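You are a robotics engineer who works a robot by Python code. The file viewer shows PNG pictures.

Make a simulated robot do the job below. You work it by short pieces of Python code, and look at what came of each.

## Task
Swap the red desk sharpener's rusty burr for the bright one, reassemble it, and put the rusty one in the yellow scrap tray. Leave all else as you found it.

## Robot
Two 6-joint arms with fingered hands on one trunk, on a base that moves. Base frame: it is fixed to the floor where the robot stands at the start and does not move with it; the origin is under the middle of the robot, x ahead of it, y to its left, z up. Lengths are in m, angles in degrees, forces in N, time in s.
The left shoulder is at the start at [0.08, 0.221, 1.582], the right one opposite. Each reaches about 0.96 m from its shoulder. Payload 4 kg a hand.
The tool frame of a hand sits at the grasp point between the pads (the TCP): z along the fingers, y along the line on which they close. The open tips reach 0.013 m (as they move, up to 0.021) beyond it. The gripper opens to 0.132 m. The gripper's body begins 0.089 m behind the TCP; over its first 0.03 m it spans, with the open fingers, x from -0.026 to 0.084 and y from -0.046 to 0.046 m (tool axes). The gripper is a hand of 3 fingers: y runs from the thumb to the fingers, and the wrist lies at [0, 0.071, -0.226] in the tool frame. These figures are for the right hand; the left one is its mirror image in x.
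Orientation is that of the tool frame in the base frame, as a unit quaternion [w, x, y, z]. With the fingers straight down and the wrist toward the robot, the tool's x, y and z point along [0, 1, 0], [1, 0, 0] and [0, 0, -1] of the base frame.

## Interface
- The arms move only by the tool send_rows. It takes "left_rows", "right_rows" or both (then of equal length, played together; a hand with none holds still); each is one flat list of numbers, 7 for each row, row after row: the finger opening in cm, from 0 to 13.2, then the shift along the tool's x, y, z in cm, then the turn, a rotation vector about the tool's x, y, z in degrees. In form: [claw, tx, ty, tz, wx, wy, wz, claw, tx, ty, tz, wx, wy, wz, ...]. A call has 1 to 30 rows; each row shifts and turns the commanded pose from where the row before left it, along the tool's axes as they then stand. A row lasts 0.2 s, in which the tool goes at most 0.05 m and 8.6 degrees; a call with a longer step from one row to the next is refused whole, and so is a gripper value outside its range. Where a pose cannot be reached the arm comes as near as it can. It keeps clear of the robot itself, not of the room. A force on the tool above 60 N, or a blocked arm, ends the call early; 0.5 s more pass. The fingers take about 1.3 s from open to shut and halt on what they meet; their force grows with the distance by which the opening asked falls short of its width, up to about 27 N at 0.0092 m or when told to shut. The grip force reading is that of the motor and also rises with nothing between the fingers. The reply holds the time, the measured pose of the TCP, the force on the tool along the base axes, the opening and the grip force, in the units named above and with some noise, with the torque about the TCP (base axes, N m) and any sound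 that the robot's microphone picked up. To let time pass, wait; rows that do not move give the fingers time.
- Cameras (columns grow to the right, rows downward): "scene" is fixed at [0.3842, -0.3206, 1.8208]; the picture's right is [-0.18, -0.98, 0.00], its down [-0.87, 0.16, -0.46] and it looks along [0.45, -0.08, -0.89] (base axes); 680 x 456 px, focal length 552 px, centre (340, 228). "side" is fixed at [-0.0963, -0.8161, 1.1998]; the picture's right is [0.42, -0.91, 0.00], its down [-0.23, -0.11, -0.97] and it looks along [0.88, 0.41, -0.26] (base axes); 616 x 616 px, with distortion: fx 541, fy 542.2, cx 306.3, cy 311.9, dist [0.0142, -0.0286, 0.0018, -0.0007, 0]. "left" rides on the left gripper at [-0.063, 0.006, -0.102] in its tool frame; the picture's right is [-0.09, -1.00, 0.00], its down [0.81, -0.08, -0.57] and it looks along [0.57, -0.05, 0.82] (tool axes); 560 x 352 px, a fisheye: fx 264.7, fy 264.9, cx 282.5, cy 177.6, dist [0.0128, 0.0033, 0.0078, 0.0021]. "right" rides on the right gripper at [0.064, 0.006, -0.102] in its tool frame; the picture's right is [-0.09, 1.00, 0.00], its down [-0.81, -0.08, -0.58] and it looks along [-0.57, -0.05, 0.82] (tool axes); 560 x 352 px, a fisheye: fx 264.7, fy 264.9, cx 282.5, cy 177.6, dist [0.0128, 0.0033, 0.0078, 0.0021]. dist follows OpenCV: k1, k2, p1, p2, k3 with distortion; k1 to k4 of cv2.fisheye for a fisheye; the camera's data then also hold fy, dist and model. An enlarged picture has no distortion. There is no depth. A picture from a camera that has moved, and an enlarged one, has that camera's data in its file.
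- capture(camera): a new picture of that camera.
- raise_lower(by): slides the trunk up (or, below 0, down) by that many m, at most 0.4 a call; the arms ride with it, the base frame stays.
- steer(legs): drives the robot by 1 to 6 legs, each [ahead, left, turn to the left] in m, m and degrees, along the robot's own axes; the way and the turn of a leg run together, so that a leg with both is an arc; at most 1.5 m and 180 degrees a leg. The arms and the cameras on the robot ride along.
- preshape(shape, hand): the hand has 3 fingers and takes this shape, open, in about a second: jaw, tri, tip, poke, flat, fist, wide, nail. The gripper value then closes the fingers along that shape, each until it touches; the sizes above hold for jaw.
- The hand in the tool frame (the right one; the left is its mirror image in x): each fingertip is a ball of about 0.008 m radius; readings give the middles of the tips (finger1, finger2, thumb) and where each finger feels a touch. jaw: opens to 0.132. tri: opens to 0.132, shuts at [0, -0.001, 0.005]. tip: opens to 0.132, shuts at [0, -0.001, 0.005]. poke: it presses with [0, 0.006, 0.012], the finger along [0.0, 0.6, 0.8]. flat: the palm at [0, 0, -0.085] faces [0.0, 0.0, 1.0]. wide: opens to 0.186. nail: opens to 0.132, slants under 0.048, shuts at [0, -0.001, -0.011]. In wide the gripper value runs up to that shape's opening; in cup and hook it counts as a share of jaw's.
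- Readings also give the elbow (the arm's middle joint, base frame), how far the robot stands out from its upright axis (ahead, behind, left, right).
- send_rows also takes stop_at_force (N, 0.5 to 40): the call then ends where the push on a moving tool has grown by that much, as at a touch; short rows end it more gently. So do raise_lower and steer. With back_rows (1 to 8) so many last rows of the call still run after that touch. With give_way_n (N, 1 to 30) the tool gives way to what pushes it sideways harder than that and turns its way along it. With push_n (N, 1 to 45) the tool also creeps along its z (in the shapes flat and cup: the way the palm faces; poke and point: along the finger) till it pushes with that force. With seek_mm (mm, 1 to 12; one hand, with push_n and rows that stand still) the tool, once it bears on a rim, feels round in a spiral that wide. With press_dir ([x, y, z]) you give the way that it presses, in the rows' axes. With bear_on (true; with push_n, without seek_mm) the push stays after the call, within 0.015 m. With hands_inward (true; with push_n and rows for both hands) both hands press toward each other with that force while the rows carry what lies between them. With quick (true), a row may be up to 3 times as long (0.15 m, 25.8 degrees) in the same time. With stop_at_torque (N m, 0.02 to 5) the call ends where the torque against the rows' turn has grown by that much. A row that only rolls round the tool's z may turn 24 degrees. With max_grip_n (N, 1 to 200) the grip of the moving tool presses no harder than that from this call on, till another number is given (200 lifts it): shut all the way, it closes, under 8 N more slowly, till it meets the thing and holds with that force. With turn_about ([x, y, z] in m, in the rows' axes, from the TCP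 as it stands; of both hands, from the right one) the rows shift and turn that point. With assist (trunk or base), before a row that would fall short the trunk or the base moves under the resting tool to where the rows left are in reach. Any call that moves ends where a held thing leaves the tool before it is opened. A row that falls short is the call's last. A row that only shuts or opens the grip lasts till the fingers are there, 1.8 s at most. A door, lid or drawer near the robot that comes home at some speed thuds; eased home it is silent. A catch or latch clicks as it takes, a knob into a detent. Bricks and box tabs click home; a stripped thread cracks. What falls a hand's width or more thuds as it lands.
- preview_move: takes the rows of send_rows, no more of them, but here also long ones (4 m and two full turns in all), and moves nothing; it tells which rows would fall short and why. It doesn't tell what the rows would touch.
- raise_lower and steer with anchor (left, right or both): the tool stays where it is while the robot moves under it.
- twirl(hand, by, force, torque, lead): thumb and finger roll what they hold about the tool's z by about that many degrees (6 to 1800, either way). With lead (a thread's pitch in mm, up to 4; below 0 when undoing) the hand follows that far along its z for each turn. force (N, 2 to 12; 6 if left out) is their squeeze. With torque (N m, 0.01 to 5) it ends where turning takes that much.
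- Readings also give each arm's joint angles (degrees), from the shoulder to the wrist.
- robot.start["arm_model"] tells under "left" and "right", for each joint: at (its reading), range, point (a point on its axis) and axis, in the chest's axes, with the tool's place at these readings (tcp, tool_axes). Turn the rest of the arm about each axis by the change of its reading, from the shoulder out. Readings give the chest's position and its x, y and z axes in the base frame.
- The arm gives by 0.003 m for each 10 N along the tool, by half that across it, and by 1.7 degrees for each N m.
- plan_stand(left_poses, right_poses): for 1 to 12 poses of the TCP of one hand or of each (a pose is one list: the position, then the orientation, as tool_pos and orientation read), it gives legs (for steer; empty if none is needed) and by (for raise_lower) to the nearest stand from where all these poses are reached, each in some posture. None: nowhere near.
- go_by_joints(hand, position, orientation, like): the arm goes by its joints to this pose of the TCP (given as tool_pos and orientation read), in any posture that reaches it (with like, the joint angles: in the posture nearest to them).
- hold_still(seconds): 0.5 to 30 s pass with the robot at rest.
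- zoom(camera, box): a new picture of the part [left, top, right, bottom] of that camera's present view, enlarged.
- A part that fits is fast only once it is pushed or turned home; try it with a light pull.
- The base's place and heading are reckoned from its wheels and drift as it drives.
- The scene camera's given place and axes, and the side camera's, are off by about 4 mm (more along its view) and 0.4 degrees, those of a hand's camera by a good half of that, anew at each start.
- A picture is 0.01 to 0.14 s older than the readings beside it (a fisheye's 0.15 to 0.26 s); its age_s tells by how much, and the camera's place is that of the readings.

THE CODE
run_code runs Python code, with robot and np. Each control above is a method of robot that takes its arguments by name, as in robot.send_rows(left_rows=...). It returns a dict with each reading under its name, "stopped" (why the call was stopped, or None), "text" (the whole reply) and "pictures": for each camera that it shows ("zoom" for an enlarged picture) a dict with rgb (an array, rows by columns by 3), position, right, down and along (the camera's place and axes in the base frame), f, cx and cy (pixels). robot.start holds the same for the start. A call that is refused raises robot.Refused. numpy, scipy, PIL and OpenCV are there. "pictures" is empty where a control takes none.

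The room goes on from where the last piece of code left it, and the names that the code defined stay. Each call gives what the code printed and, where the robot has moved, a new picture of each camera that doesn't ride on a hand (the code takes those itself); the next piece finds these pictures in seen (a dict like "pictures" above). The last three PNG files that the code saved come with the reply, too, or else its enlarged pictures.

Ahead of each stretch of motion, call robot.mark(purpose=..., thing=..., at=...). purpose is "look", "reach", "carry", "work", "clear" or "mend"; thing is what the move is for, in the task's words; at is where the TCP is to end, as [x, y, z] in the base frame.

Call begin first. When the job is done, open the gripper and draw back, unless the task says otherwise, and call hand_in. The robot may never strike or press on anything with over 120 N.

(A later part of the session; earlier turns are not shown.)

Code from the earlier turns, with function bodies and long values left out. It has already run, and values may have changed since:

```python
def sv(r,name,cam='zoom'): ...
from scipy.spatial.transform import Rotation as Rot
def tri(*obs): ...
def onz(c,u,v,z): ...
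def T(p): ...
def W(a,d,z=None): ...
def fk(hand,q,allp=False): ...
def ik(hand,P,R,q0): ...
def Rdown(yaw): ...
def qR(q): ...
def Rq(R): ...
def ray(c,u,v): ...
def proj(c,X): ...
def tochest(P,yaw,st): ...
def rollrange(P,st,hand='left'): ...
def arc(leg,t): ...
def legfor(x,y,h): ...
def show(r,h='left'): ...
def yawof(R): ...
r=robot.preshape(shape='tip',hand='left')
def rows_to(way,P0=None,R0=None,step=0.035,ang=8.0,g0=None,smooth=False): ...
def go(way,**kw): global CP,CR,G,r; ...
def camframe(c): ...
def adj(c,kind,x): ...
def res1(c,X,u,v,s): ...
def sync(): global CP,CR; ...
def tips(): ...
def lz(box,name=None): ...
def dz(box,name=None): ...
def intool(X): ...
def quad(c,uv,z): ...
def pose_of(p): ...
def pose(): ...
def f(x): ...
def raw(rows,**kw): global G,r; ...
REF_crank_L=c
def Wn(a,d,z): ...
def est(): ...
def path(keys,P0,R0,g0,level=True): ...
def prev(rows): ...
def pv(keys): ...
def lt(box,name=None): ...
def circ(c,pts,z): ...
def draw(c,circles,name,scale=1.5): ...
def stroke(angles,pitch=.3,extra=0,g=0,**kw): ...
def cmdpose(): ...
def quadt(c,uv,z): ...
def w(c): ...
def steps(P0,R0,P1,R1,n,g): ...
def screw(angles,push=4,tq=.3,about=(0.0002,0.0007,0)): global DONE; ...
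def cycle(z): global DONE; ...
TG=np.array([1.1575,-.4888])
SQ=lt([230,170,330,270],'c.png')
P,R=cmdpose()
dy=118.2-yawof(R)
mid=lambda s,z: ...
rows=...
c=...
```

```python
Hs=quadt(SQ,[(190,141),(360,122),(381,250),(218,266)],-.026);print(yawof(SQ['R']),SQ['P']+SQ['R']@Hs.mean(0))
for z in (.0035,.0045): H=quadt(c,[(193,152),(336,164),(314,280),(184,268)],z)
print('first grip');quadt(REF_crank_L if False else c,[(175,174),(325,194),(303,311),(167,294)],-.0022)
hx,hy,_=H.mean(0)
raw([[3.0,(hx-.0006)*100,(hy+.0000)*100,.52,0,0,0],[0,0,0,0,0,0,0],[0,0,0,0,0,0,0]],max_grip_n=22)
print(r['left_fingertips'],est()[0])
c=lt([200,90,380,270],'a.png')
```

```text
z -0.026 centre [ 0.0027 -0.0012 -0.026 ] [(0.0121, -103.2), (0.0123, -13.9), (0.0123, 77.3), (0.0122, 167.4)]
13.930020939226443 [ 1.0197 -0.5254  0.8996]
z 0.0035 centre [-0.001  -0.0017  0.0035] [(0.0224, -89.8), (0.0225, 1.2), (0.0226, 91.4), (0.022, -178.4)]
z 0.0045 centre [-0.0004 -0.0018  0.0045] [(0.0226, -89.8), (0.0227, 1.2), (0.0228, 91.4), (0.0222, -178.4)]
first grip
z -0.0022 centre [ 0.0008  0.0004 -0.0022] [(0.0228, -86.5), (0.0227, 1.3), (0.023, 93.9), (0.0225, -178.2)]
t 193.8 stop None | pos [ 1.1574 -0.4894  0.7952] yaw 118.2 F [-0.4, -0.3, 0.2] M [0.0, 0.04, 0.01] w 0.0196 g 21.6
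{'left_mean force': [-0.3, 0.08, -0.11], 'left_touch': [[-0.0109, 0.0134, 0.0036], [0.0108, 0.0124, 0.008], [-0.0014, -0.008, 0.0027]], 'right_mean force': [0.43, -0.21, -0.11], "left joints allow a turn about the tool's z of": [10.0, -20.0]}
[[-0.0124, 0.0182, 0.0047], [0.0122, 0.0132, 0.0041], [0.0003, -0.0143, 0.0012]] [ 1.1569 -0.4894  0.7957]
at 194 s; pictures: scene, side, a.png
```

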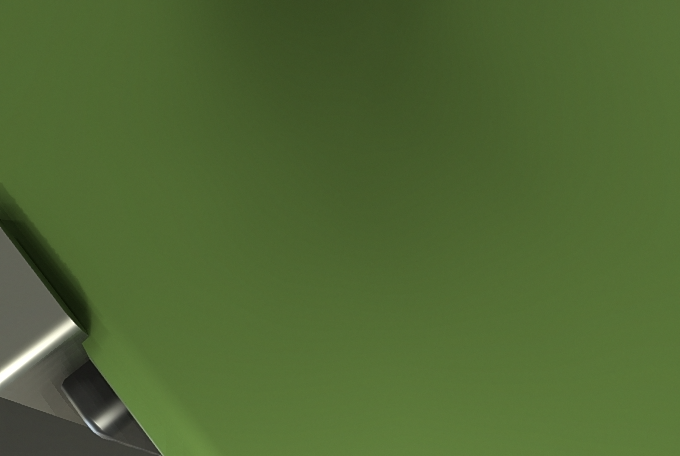

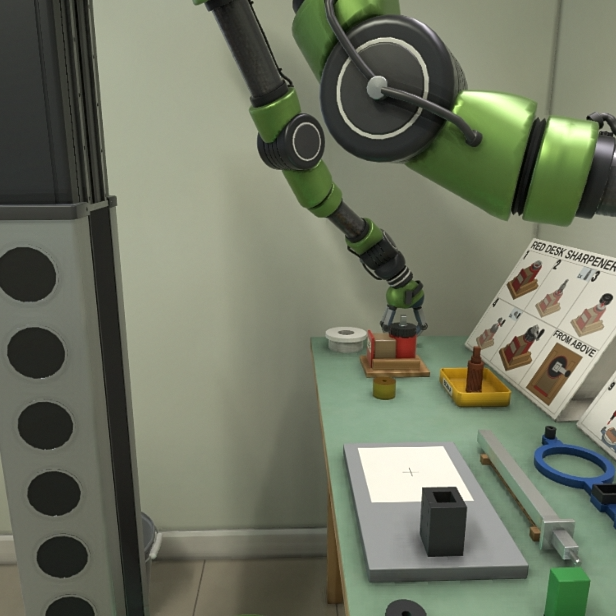

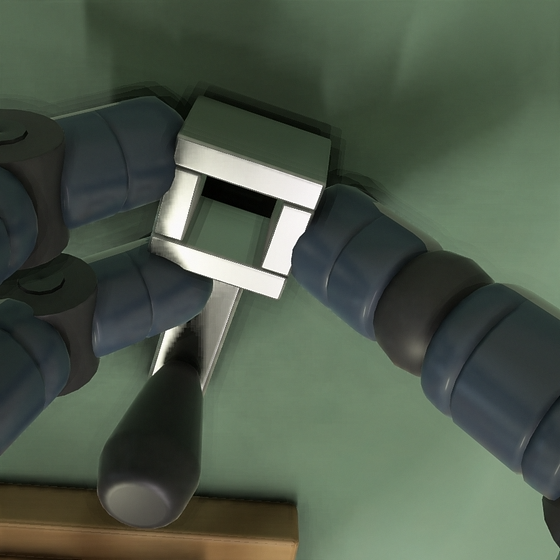

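```python
robot.mark(purpose='mend',thing='crank of the red desk sharpener',at=[1.157,-.489,.795])
raw([[3.6,0,0,0,0,0,0]])
print(est()[0],cmdpose()[0])
c=lt([200,90,380,270],'a.png')
```

```text
t 195.2 stop None | pos [ 1.1574 -0.4897  0.795 ] yaw 118.2 F [-0.7, 0.0, 0.0] M [-0.02, 0.03, 0.01] w 0.0353 g 0.1
{'left_mean force': [-0.02, -0.08, 0.34], 'right_mean force': [0.3, -0.06, -0.21], "left joints allow a turn about the tool's z of": [10.0, -20.0]}
[ 1.1577 -0.4897  0.7957] [ 1.1584 -0.49    0.7954]
at 195 s; pictures: scene, side, a.png
```

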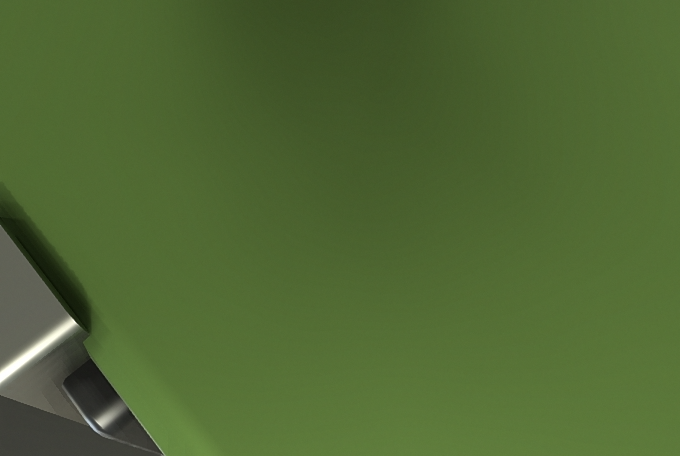

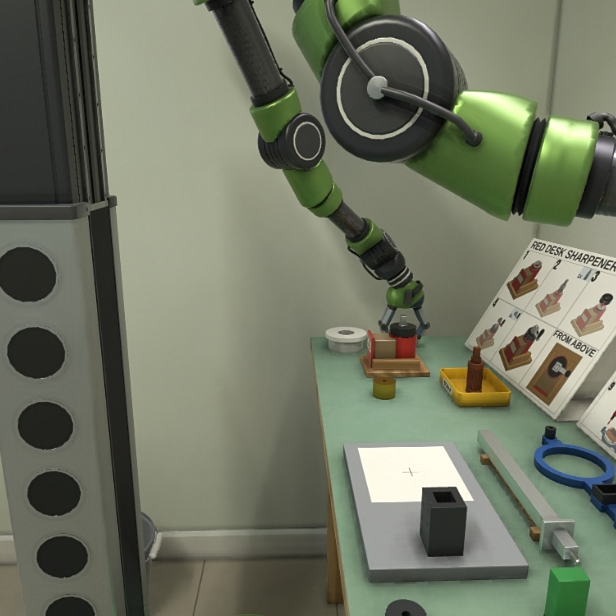

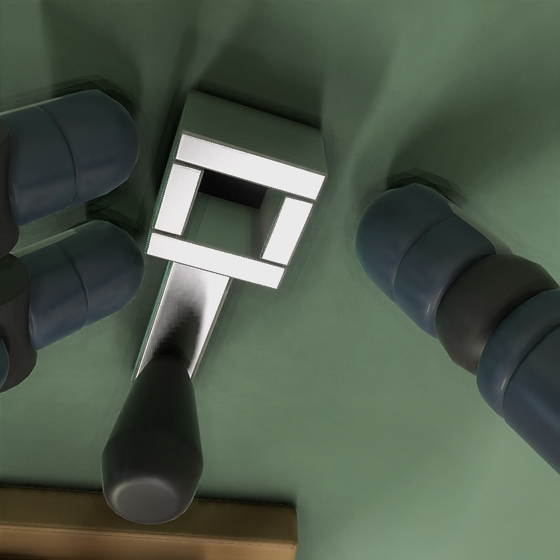

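```python
for z in (0,-.002,-.001): H=quadt(c,[(182,132),(326,176),(278,290),(146,254)],z)
def ang(H):
    a=[np.degrees(np.arctan2(*(H[(i+1)%4]-H[i])[1::-1])) for i in range(4)]
    return float(np.mean([(v+45)%90-45 for v in a]))
th=ang(H)-1.2;print(th)
Rz_=Rot.from_euler('z',th,degrees=True).as_matrix()
sh=H.mean(0)*[1,1,0]-Rz_@np.array([.0008,.0002,0]);sh[2]=.0005
rows=steps(np.zeros(3),np.eye(3),sh,Rz_,2,3.3)
if prev(rows):
    raw(rows);print(est()[0],cmdpose()[0])
    c=lt([200,90,380,270],'a.png')
```

```text
z 0 centre [-0.0033  0.0023 -0.    ] [(0.0228, -76.5), (0.0227, 12.7), (0.023, 103.6), (0.0227, -166.9)]
z -0.002 centre [-0.0045  0.0023 -0.002 ] [(0.0224, -76.5), (0.0223, 12.7), (0.0225, 103.6), (0.0223, -166.9)]
z -0.001 centre [-0.0039  0.0023 -0.001 ] [(0.0226, -76.5), (0.0225, 12.7), (0.0227, 103.6), (0.0225, -166.9)]
12.036450983920034
every row is in reach
t 196.3 stop None | pos [ 1.162  -0.4868  0.7944] yaw 106.1 F [-0.3, 0.2, 0.0] M [0.01, 0.02, 0.02] w 0.034 g 0.0
{"left joints allow a turn about the tool's z of": [0.0, -30.0]}
[ 1.161  -0.4866  0.7949] [ 1.1617 -0.4858  0.7943]
at 196 s; pictures: scene, side, a.png
```

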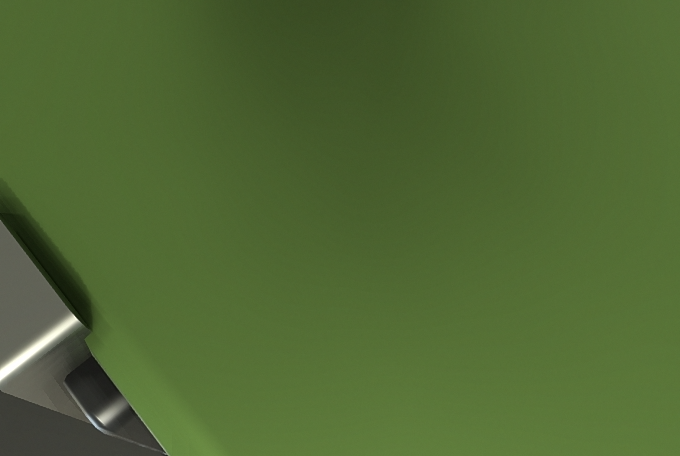

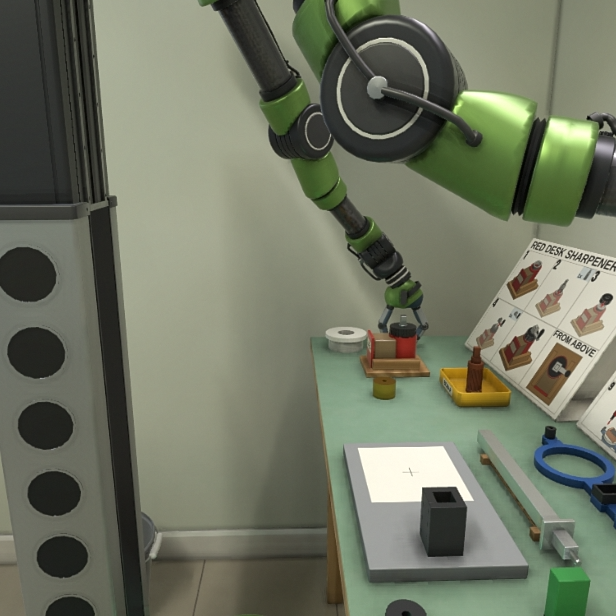

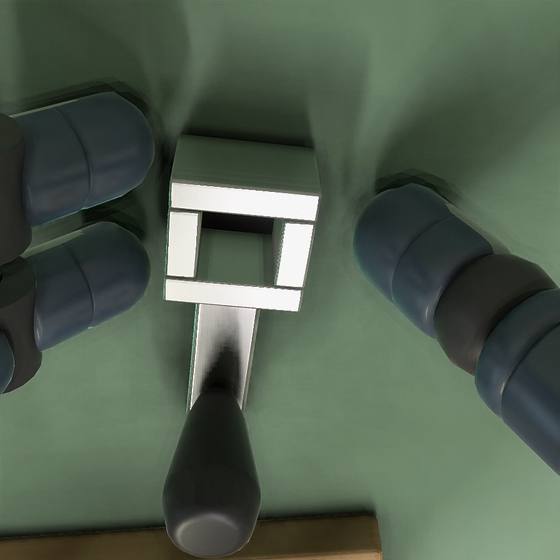

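```python
raw([[0,.02,.05,0,0,0,0],[0,0,0,0,0,0,0],[0,0,0,0,0,0,0]],max_grip_n=7.5)
print(r['left_fingertips'])
c=lt([200,90,380,270],'a.png')
```

```text
t 197.9 stop None | pos [ 1.1617 -0.4869  0.7945] yaw 106.3 F [-0.8, 0.7, -0.4] M [-0.01, 0.0, -0.03] w 0.0201 g 7.8
{'left_mean force': [-0.06, 0.06, 0.31], 'left_touch': [[-0.0097, 0.01, 0.0052], [0.012, 0.0108, 0.0052], [0.0003, -0.0122, 0.0039]], 'right_mean force': [0.44, 0.38, -0.34], "left joints allow a turn about the tool's z of": [0.0, -30.0]}
[[-0.0119, 0.0167, 0.0049], [0.0117, 0.017, 0.0052], [-0.0001, -0.0189, 0.0032]]
at 198 s; pictures: scene, side, a.png
```

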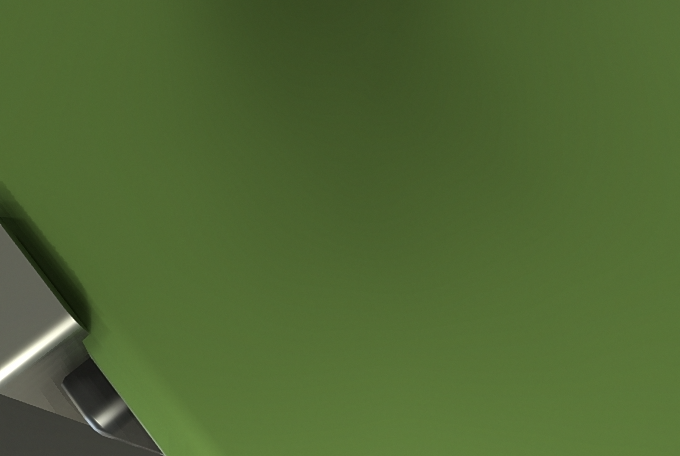

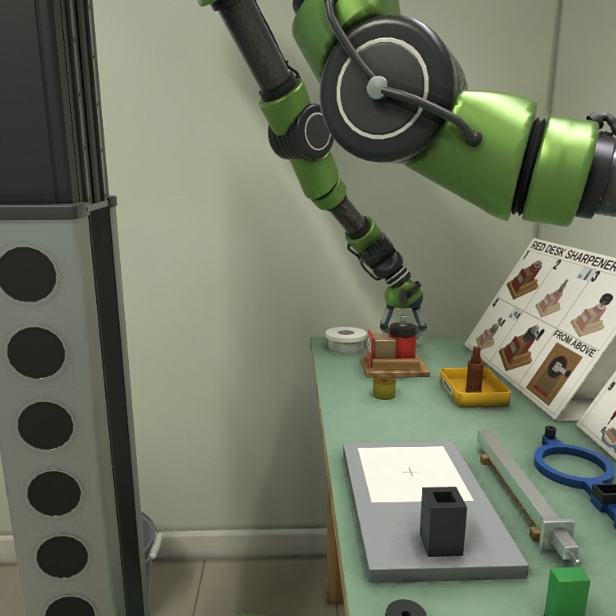

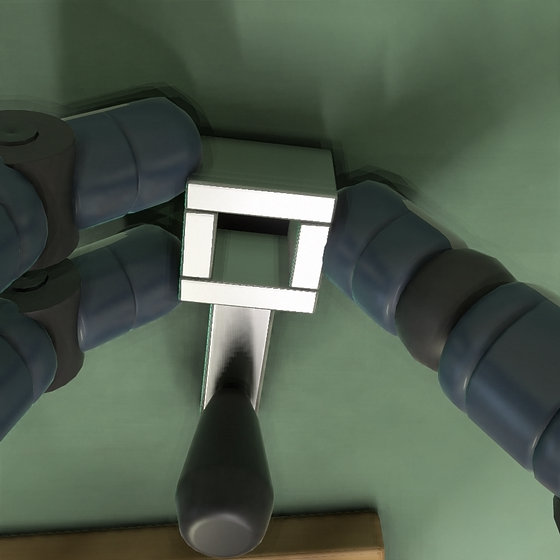

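```python
H=quadt(c,[(188,181),(336,197),(314,313),(179,301)],-.002);hub=H.mean(0);th=ang(H);print(th)
yw=117.0+th
P,R=cmdpose();TG=np.array([1.0217,-.5268])-(Rdown(yw)@hub)[:2];dy=yw-yawof(R)
mid=lambda s,z:[*(P[:2]*(1-s)+TG*s),z]
rows=path([(1,mid(0,.802),.5,0),(3,mid(.02,.848),3,0),(6,mid(.2,.918),dy*.6,0),(9,mid(.68,.934),dy*.95,0),(12,mid(.98,.929),dy,0),(13,mid(1,.922),dy,0)],P,R,0)
if prev(rows):
    robot.mark(purpose='carry',thing='crank of the red desk sharpener',at=[*TG.tolist(),.895])
    raw(rows,max_grip_n=10)
    print(cmdpose()[0],est()[0],est()[1][:,2])
    c=lt([220,90,350,220],'a.png');d=dz([380,295,426,341],'b.png')
```

```text
z -0.002 centre [ 0.0017 -0.0015 -0.002 ] [(0.0226, -88.1), (0.0226, 0.9), (0.0229, 91.4), (0.0228, -178.4)]
1.4505718794319016
rows 13 max step cm 2.82 max turn 1.68
every row is in reach
t 201.9 stop None | pos [ 1.021  -0.5232  0.9224] yaw 118.5 F [-0.5, -0.4, -0.2] M [0.01, 0.02, -0.01] w 0.0189 g 10.1
{'left_touch': [[-0.0104, 0.0108, 0.0043], [0.0124, 0.0107, 0.0051], [0.0009, -0.0126, 0.0049]], "left joints allow a turn about the tool's z of": [110.0, -10.0]}
[ 1.0224 -0.5241  0.9229] [ 1.0204 -0.5237  0.9227] [ 0.0001 -0.002  -1.    ]
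at 202 s; pictures: scene, side, a.png, b.png
```

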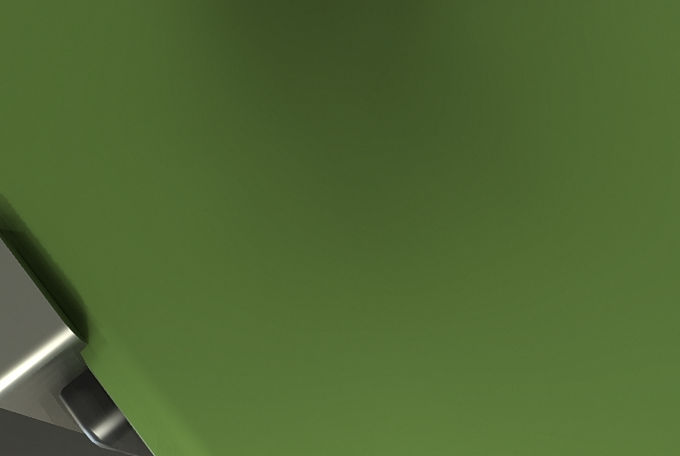

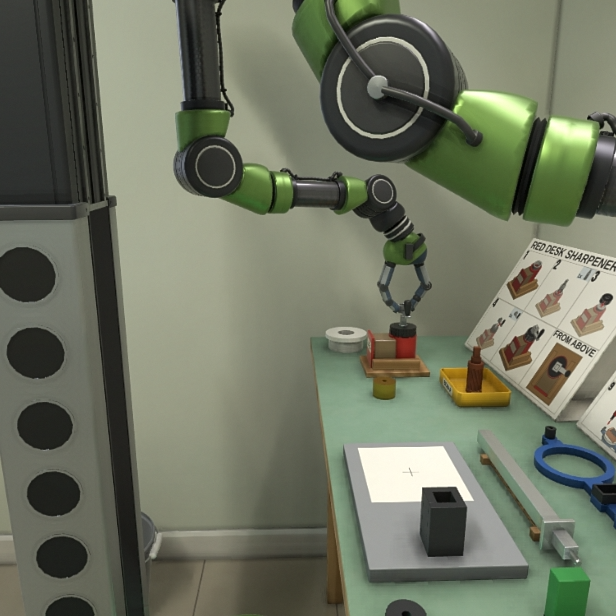

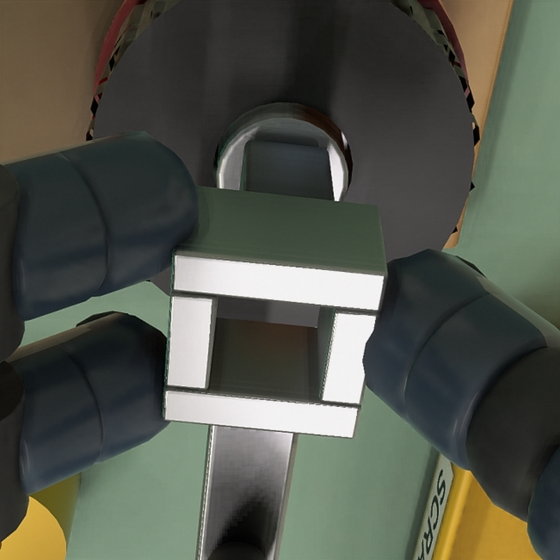

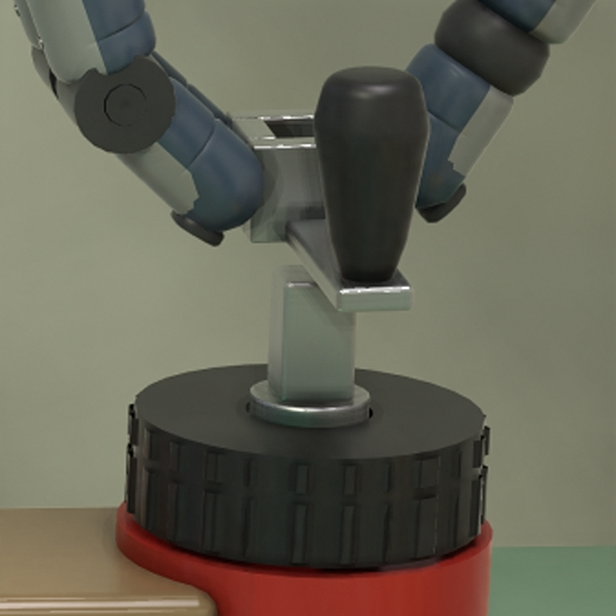

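```python
c2=lt([245,100,325,180],'a.png');d2=dz([390,300,416,326],'b.png')
Pt,Rt=c['P'],c['R'];cw=w(c)
for z in (-.001,-.002,-.003): H=quadt(c,[(174,253),(386,276),(354,439),(162,420)],z)
zj=Pt[2]-.8800
print('journal',circ(c,[(216,172),(232,135),(280,113),(330,130),(348,172)],zj))
e1,e2=onz(c,248,141,zj),onz(c,328,148,zj);print('sq base edge',e1,e2,np.linalg.norm(e1-e2),np.degrees(np.arctan2(*(e1-e2)[1::-1])))
b1,b2=onz(c,198,186,.0142),onz(c,381,207,.0142);print('hub bottom edge',b1,b2,np.linalg.norm(b1-b2))
```

```text
z -0.001 centre [ 0.0024 -0.0017 -0.001 ] [(0.023, -88.0), (0.0226, 1.2), (0.0231, 92.1), (0.0225, -178.6)]
z -0.002 centre [ 0.0018 -0.0017 -0.002 ] [(0.0228, -88.0), (0.0224, 1.2), (0.0229, 92.1), (0.0223, -178.6)]
z -0.003 centre [ 0.0011 -0.0016 -0.003 ] [(0.0226, -88.0), (0.0221, 1.2), (0.0227, 92.1), (0.0221, -178.6)]
journal (array([ 0.0007, -0.0036]), np.float64(0.00966349982119848), np.float64(6.815026555971485e-05))
sq base edge [-0.0043  0.0019  0.0431] [-0.0042 -0.0097  0.0431] 0.01155758822740723 90.23293682344526
hub bottom edge [-0.0102  0.0078  0.0142] [-0.0094 -0.0141  0.0142] 0.0219446544253844
at 202 s; pictures: a.png, b.png
```

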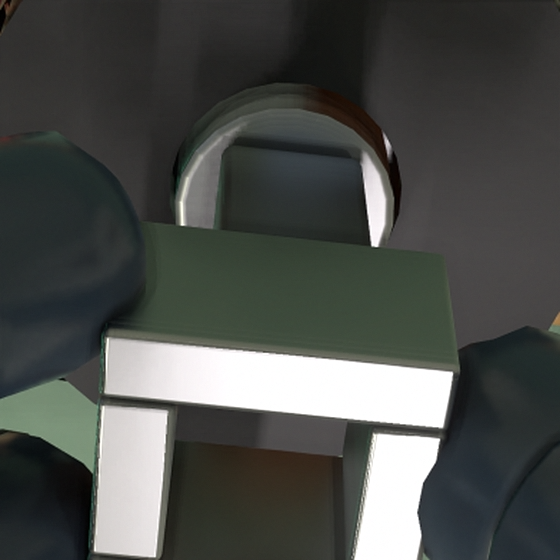

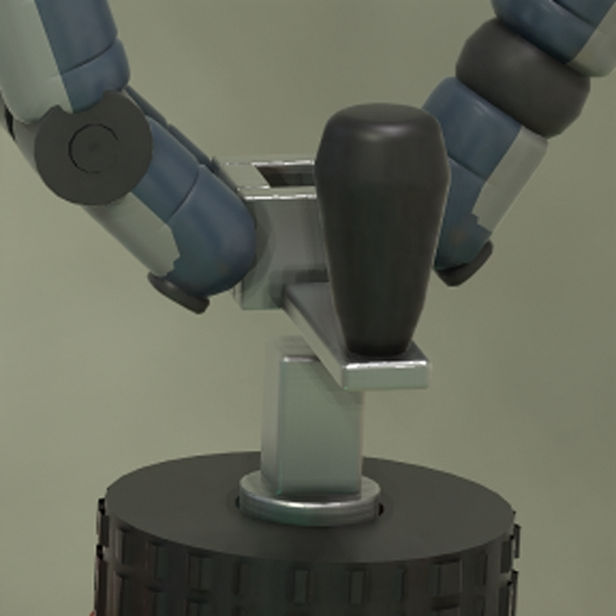

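```python
H=quadt(c,[(174,253),(386,276),(354,439),(162,420)],-.002)
J,_=tri((cw,*proj(c,[.0007,-.0036,zj])),(d,310,397));print('journal',J,_)
K,_=tri((cw,162,420),(d,253,143));print('hub corner',K,_)
ctr=K+Rt@(H.mean(0)-H[3]);print('hub top centre - journal, tool axes',Rt.T@(ctr-J))
off=Rt.T@(ctr-J)
hb=np.array([.0016,-.0024,.0142])
Q=Rot.from_euler('x',-2.5,degrees=True).as_matrix()
dx=-float(np.clip((off[0]+.0004)/2,-.001,.001))
sh=hb+[dx,-.0012,.0058]-Q@hb;print(sh)
raw(steps(np.zeros(3),np.eye(3),sh,Q,2,0))
c=lt([220,90,350,220],'a.png');d=dz([380,295,426,341],'b.png')
```

```text
z -0.002 centre [ 0.0018 -0.0017 -0.002 ] [(0.0228, -88.0), (0.0224, 1.2), (0.0229, 92.1), (0.0223, -178.6)]
journal [ 1.0211 -0.5276  0.8805] [0.0001, 0.0001]
hub corner [ 1.0044 -0.5209  0.9257] [0.0002, 0.0002]
hub top centre - journal, tool axes [ 0.0008  0.002  -0.0452]
[-0.0006 -0.0018  0.0057]
t 202.8 stop None | pos [ 1.0239 -0.5261  0.9191] yaw 118.5 F [-0.2, 0.4, -0.7] M [0.0, -0.04, 0.0] w 0.0189 g 9.9
{'left_touch': [[-0.0101, 0.0102, 0.005], [0.0113, 0.0117, 0.0043], [0.0001, -0.012, 0.0038]], "left joints allow a turn about the tool's z of": [120.0, -10.0]}
at 203 s; pictures: scene, side, a.png, b.png
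```

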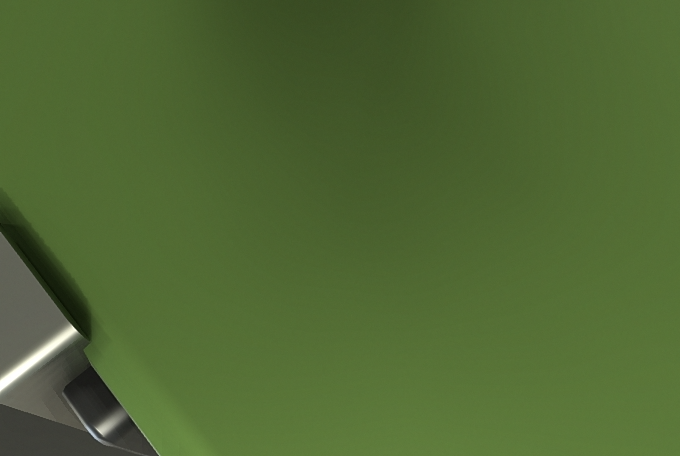

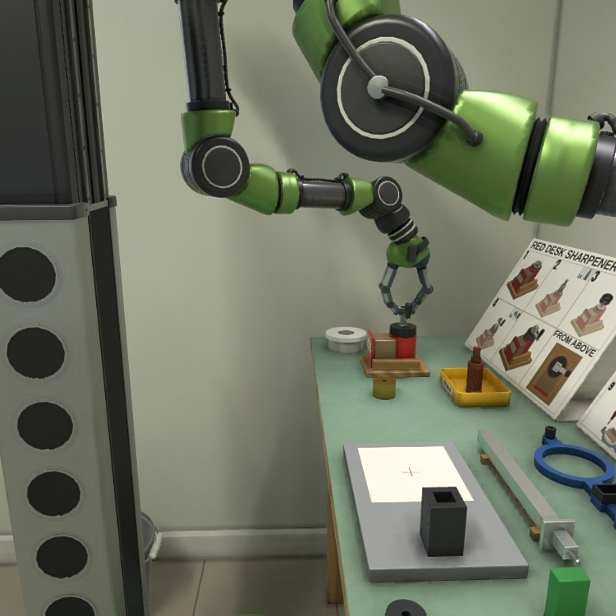

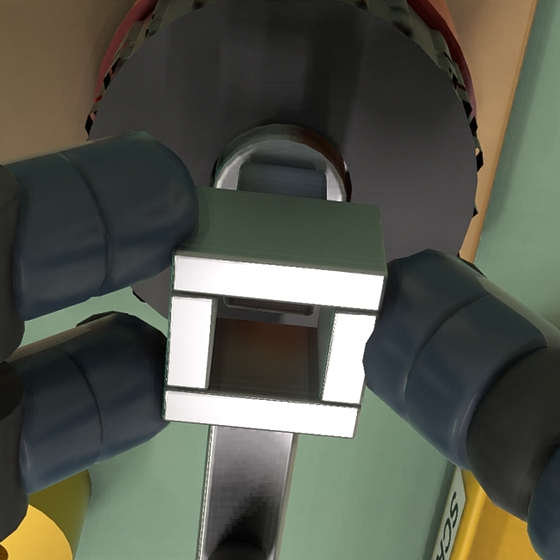

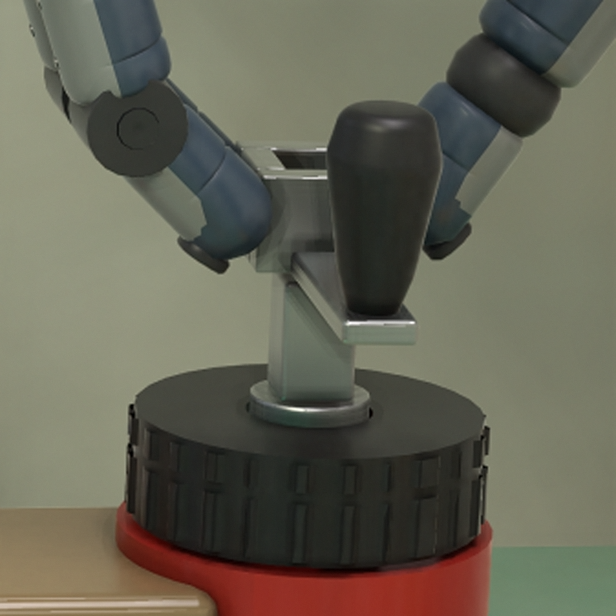

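```python
Pt,Rt=c['P'],c['R']
print('hole far edge',onz(c,268,322,.0142),'square far edge',onz(c,268,311,.0178),'journal',circ(c,[(212,190),(232,155),(280,135),(325,153),(345,195)],Pt[2]-.88))
dn=Rt.T@np.array([0,0,-1.])
robot.mark(purpose='work',thing='crank of the red desk sharpener',at=[1.0235,-.526,.895])
raw([[0,*(dn*.15),0,0,0]]*4+[[0,*(dn*.3),0,0,0]]*5+[[0,*(dn*.15),0,0,0]]*4,stop_at_force=4)
print(est()[0])
c=lt([220,90,350,220],'a.png');d=dz([378,305,428,355],'b.png')
```

```text
hole far edge [ 0.008  -0.0021  0.0142] square far edge [ 0.0085 -0.0021  0.0178] journal (array([ 0.0016, -0.0031]), np.float64(0.009467991034384235), np.float64(9.47451334707976e-05))
t 204.5 stop stopped in row 6 (left hand): the force on the tool changed by as much as was asked; the commanded pose now lies on the row's line, as far along as the tool got | pos [ 1.0249 -0.5266  0.9139] yaw 118.5 F [-0.8, -0.2, 1.4] M [-0.02, 0.01, 0.01] w 0.0189 g 9.9
{'left_touch': [[-0.009, 0.0106, 0.0054], [0.012, 0.0108, 0.0049], [0.0001, -0.0111, 0.004]], "left joints allow a turn about the tool's z of": [120.0, -10.0], 'stopped in row 6 (left hand)': "the force on the tool changed by as much as was asked; the commanded pose now lies on the row's line, as far along as the tool got"}
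[ 1.025  -0.5261  0.9139]
at 204 s; pictures: scene, side, a.png, b.png
```

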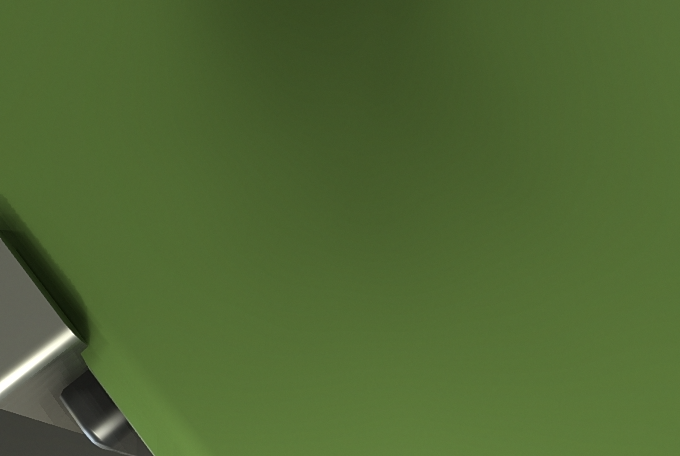

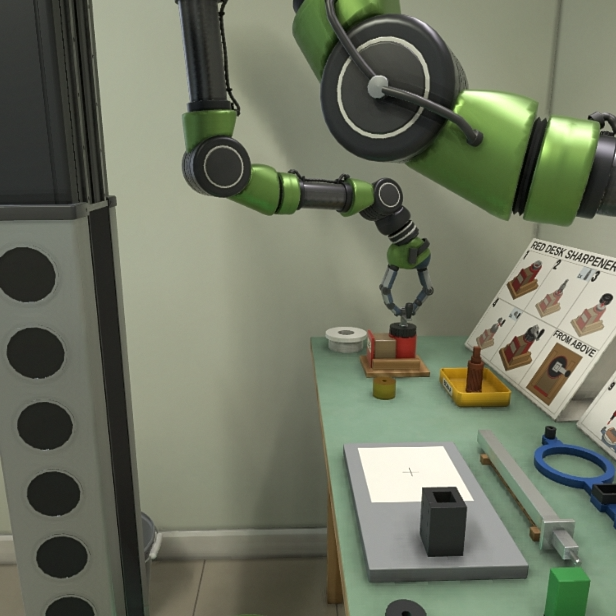

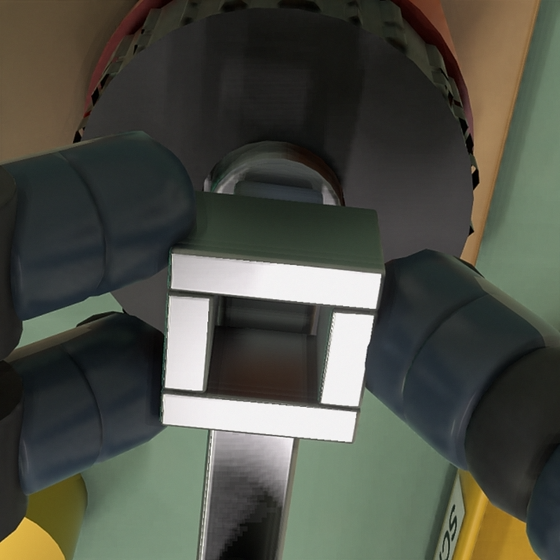

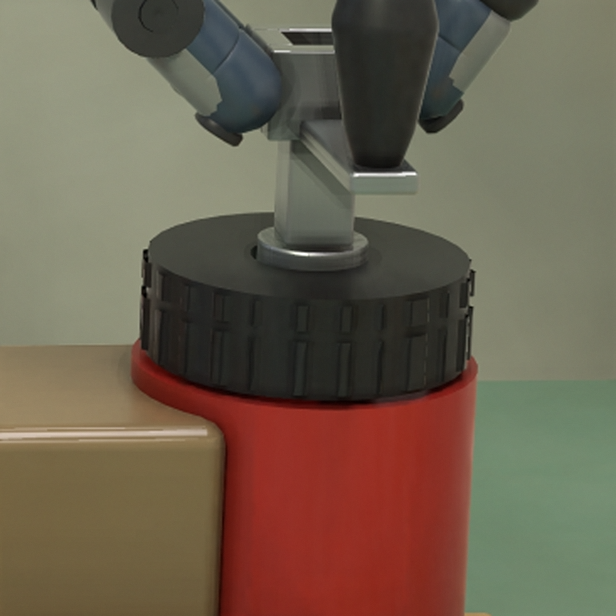

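```python
raw([[0,.09,.08,-.04,0,0,0],[0,0,0,0,0,0,0]]+[[0,*(dn*.12),0,0,0]]*3+[[0,*(dn*.3),0,0,0]]*5+[[0,*(dn*.15),0,0,0]]*4,stop_at_force=4.5)
print(est()[0])
c=lt([220,90,350,220],'a.png');d=dz([378,305,428,355],'b.png')
```

```text
t 207.9 stop stopped in row 14 (left hand): the force on the tool changed by as much as was asked; the commanded pose now lies on the row's line, as far along as the tool got | pos [ 1.0239 -0.5268  0.894 ] yaw 118.5 F [0.3, -0.1, 2.0] M [-0.06, 0.0, -0.01] w 0.019 g 10.0
{'left_touch': [[-0.0101, 0.0112, 0.0046], [0.012, 0.0108, 0.0046], [0.0004, -0.0125, 0.0046]], "left joints allow a turn about the tool's z of": [140.0, -10.0], 'stopped in row 14 (left hand)': "the force on the tool changed by as much as was asked; the commanded pose now lies on the row's line, as far along as the tool got"}
[ 1.0233 -0.5266  0.8939]
at 208 s; pictures: scene, side, a.png, b.png
```

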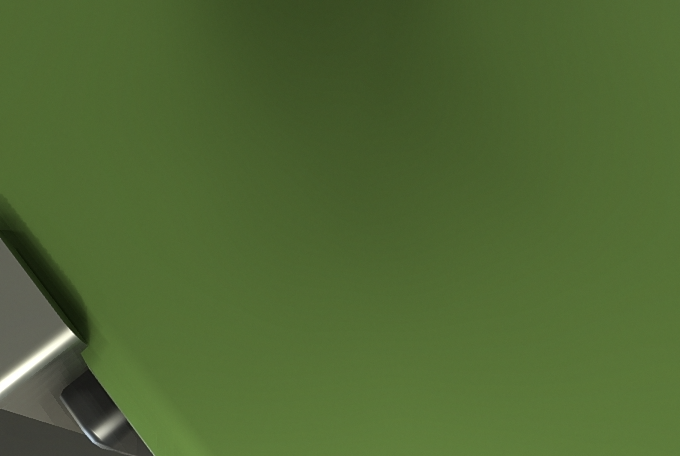

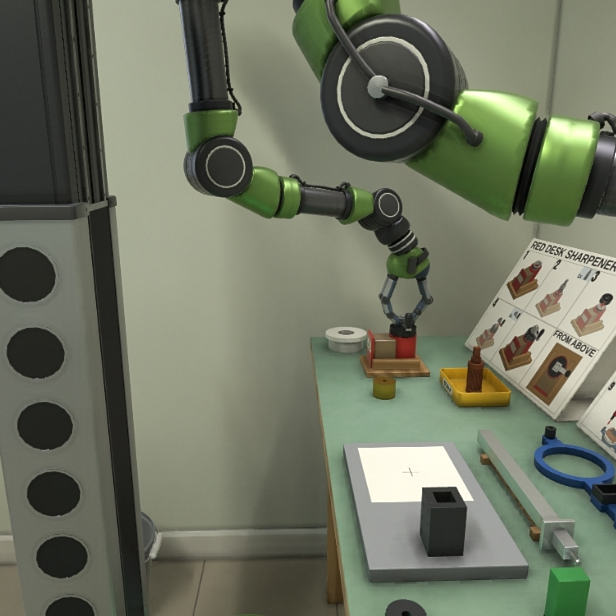

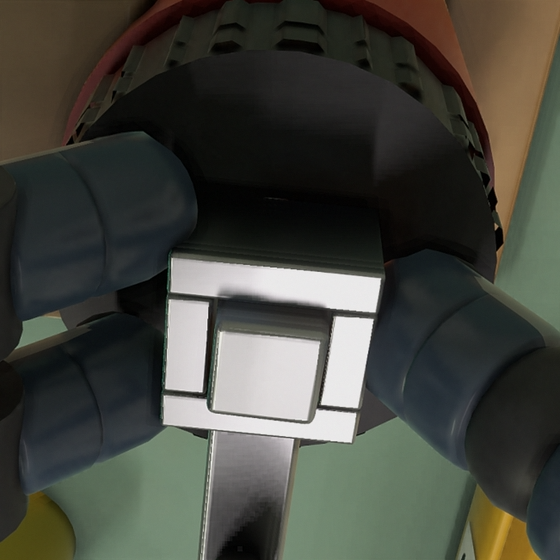

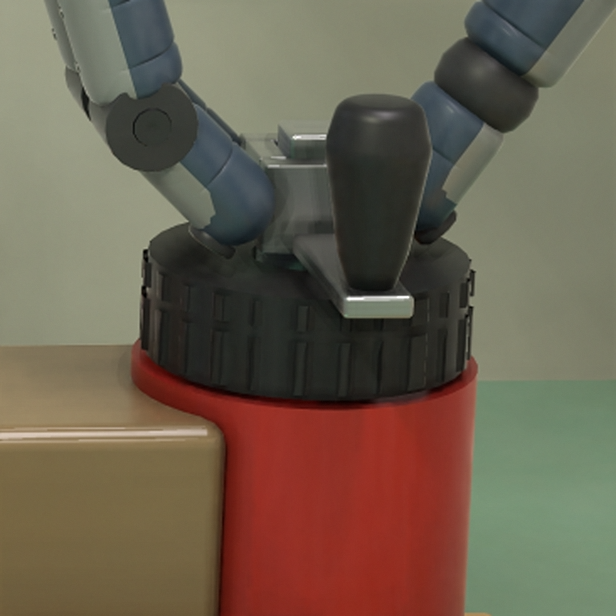

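```python
raw([[0,0,0,0,0,-1.0,0],[0,0,0,0,0,-1.0,0]]+[[0,0,0,0,0,0,0]]*4,push_n=14,max_grip_n=22)
print(r['text'])
c=lt([220,90,350,220],'a.png');d=dz([378,305,428,355],'b.png')
```

```text
t 209.2 stop None | pos [ 1.0236 -0.5262  0.8913] yaw 118.5 F [0.5, 0.9, 13.5] M [0.01, 0.03, -0.03] w 0.0212 g 22.3
{'left_mean force': [-0.14, 0.69, 11.06], 'left_touch': [[-0.0091, 0.0116, 0.003], [0.0107, 0.0112, 0.0038], [-0.0006, -0.0106, 0.0015]], 'right_mean force': [0.01, 0.3, 0.3], "left joints allow a turn about the tool's z of": [330.0, -10.0]}
time_s: 209.2
left_tool_pos: [1.0236, -0.5262, 0.8913]
left_orientation: [0.013, -0.246, 0.969, 0.024]
left_contact_force: [0.5, 0.9, 13.5]
left_mean force: [-0.14, 0.69, 11.06]
left_moment: [0.01, 0.03, -0.03]
left_gripper_width: 0.0212
left_grasp_force: 22.3
left_shape: tip
left_fingertips: [[-0.0123, 0.0155, 0.0046], [0.0116, 0.0148, 0.0051], [0.0, -0.0175, 0.003]]
left_touch: [[-0.0091, 0.0116, 0.003], [0.0107, 0.0112, 0.0038], [-0.0006, -0.0106, 0.0015]]
left_joint angles: [15.3, -3.6, 0.0, 85.5, 15.7, -46.7, 150.5]
left_elbow: [0.7313, -0.2621, 1.2062]
right_tool_pos: [0.3482, -0.9686, 0.9401]
right_orientation: [-0.001, 0.955, 0.297, 0.0]
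right_contact_force: [1.0, -0.1, 0.6]
right_mean force: [0.01, 0.3, 0.3]
right_moment: [-0.03, 0.02, 0.01]
right_gripper_width: 0.1318
right_grasp_force: 0.0
right_shape: jaw
right_fingertips: [[0.0127, 0.0741, 0.0048], [-0.0122, 0.0738, 0.005], [-0.0005, -0.0746, 0.0042]]
right_joint angles: [31.3, 24.6, 0.0, 56.5, -21.6, -115.1, -34.6]
right_elbow: [0.368, -0.6918, 1.2552]
left joints allow a turn about the tool's z of: [330.0, -10.0]
trunk travel left (down, up): [-0.835, 0.005]
robot x, y, heading: [0.493, -0.3099, -55.4]
stands out: [0.594, 0.29, 0.398, 0.548]
chest position: [0.4937, -0.3146, 1.5826]
chest axes: [[0.5685, -0.8227, -0.001], [0.8227, 0.5685, 0.0012], [-0.0004, -0.0015, 1.0]]
at 209 s; pictures: scene, side, a.png, b.png
```

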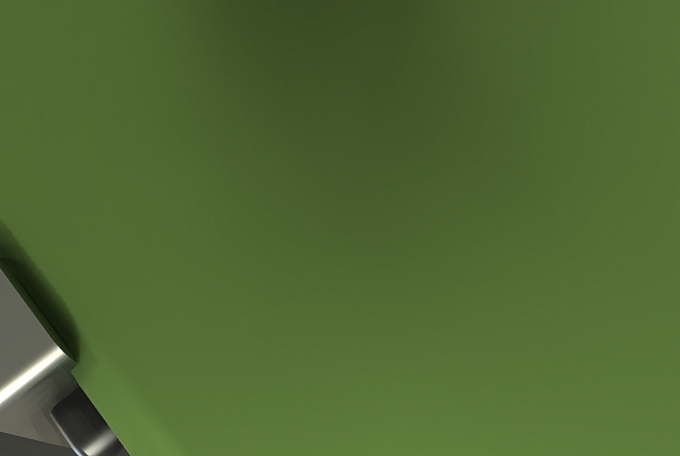

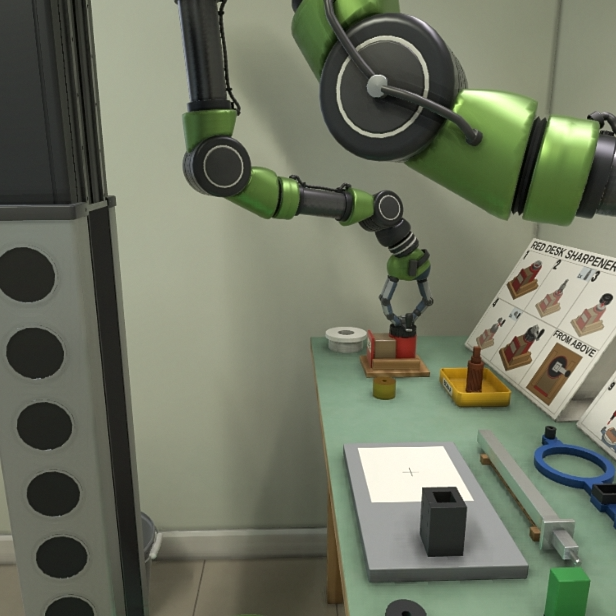

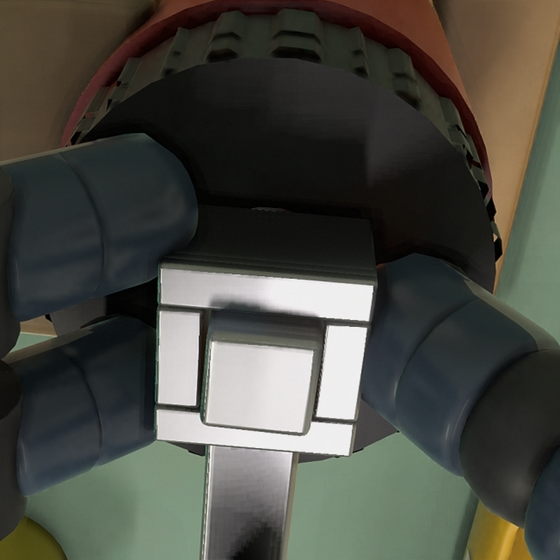

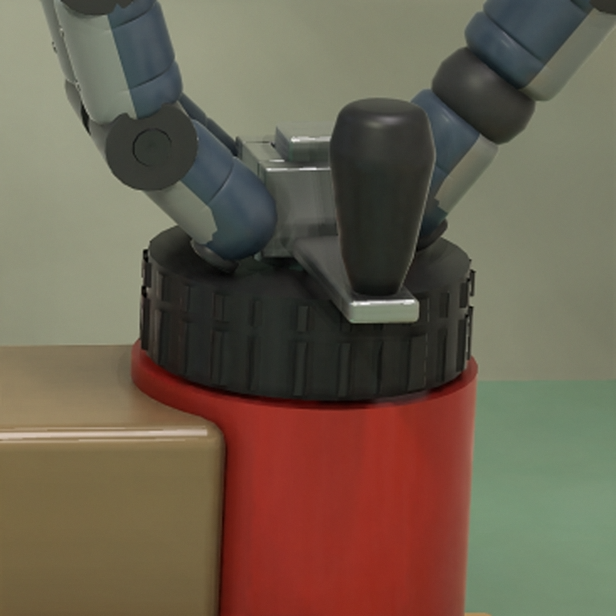

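```python
P,R=cmdpose();print(P);dn=R.T@np.array([0,0,-1.])
raw([[0,*(-dn*.2),0,0,0]]*2+[[0,*(-dn*.1),0,0,0]]*2+[[0,0,0,0,0,0,0]]*2)
print(est()[0],cmdpose()[0])
c=lt([220,90,350,220],'a.png');d=dz([378,305,428,355],'b.png')
```

```text
[ 1.0225 -0.5248  0.886 ]
t 210.5 stop None | pos [ 1.0231 -0.527   0.8925] yaw 118.5 F [0.5, -1.0, 2.7] M [-0.04, -0.01, -0.06] w 0.0211 g 22.8
{'left_mean force': [1.11, -1.07, 2.33], 'left_touch': [[-0.0092, 0.0116, 0.004], [0.0107, 0.0105, 0.0045], [-0.0002, -0.0107, 0.0031]], 'right_mean force': [-0.05, -0.21, -0.16], "left joints allow a turn about the tool's z of": [140.0, -10.0]}
[ 1.0225 -0.5262  0.8926] [ 1.0224 -0.5251  0.892 ]
at 211 s; pictures: scene, side, a.png, b.png
```

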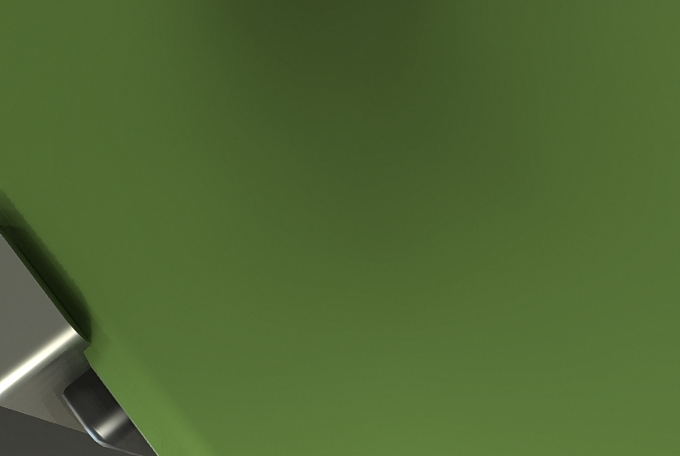

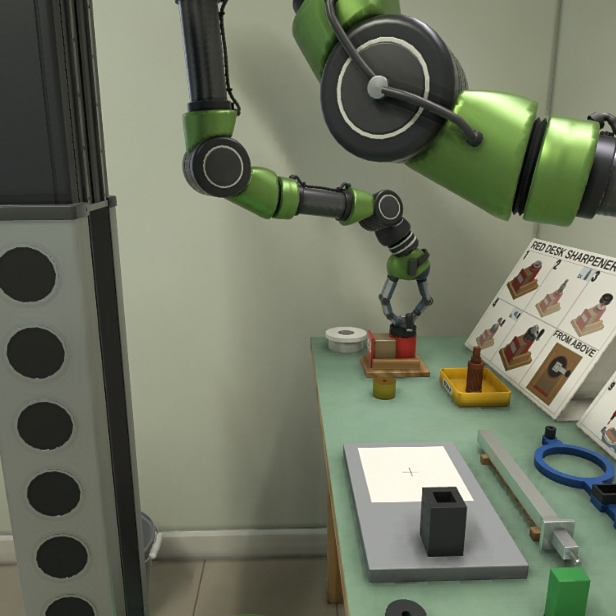

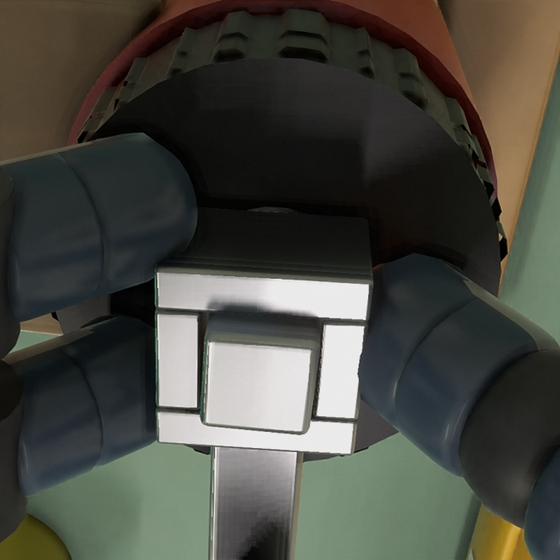

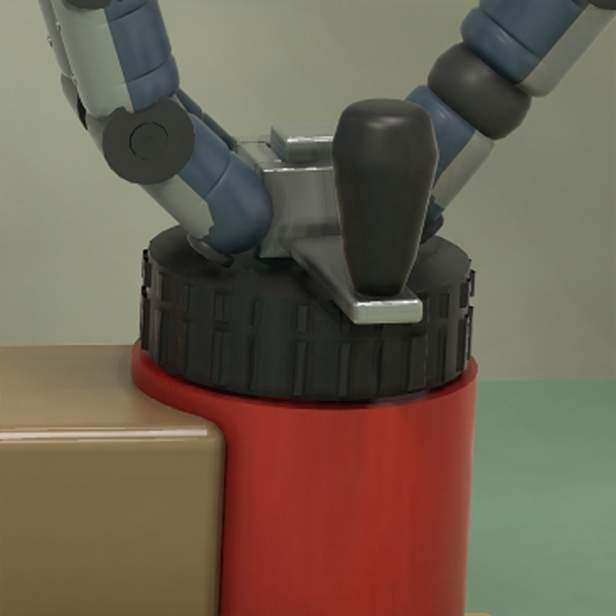

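```python
raw([[0,*(-dn*.125),0,0,0]]*2+[[0,0,0,0,0,0,0]]*2)
print(est()[0],cmdpose()[0])
c=lt([220,90,350,220],'a.png');d=dz([378,305,428,355],'b.png')
```

```text
t 211.7 stop None | pos [ 1.0221 -0.5259  0.8937] yaw 118.5 F [0.1, -0.2, -1.0] M [0.0, -0.03, 0.0] w 0.0199 g 15.6
{'left_mean force': [1.1, -0.5, -0.82], 'left_touch': [[-0.0097, 0.0113, 0.0043], [0.0108, 0.0099, 0.0049], [0.0008, -0.0126, 0.0034]], 'right_mean force': [-0.33, -0.02, -0.03], "left joints allow a turn about the tool's z of": [140.0, -10.0]}
[ 1.022  -0.5256  0.8933] [ 1.0228 -0.5256  0.8952]
at 212 s; pictures: scene, side, a.png, b.png
```

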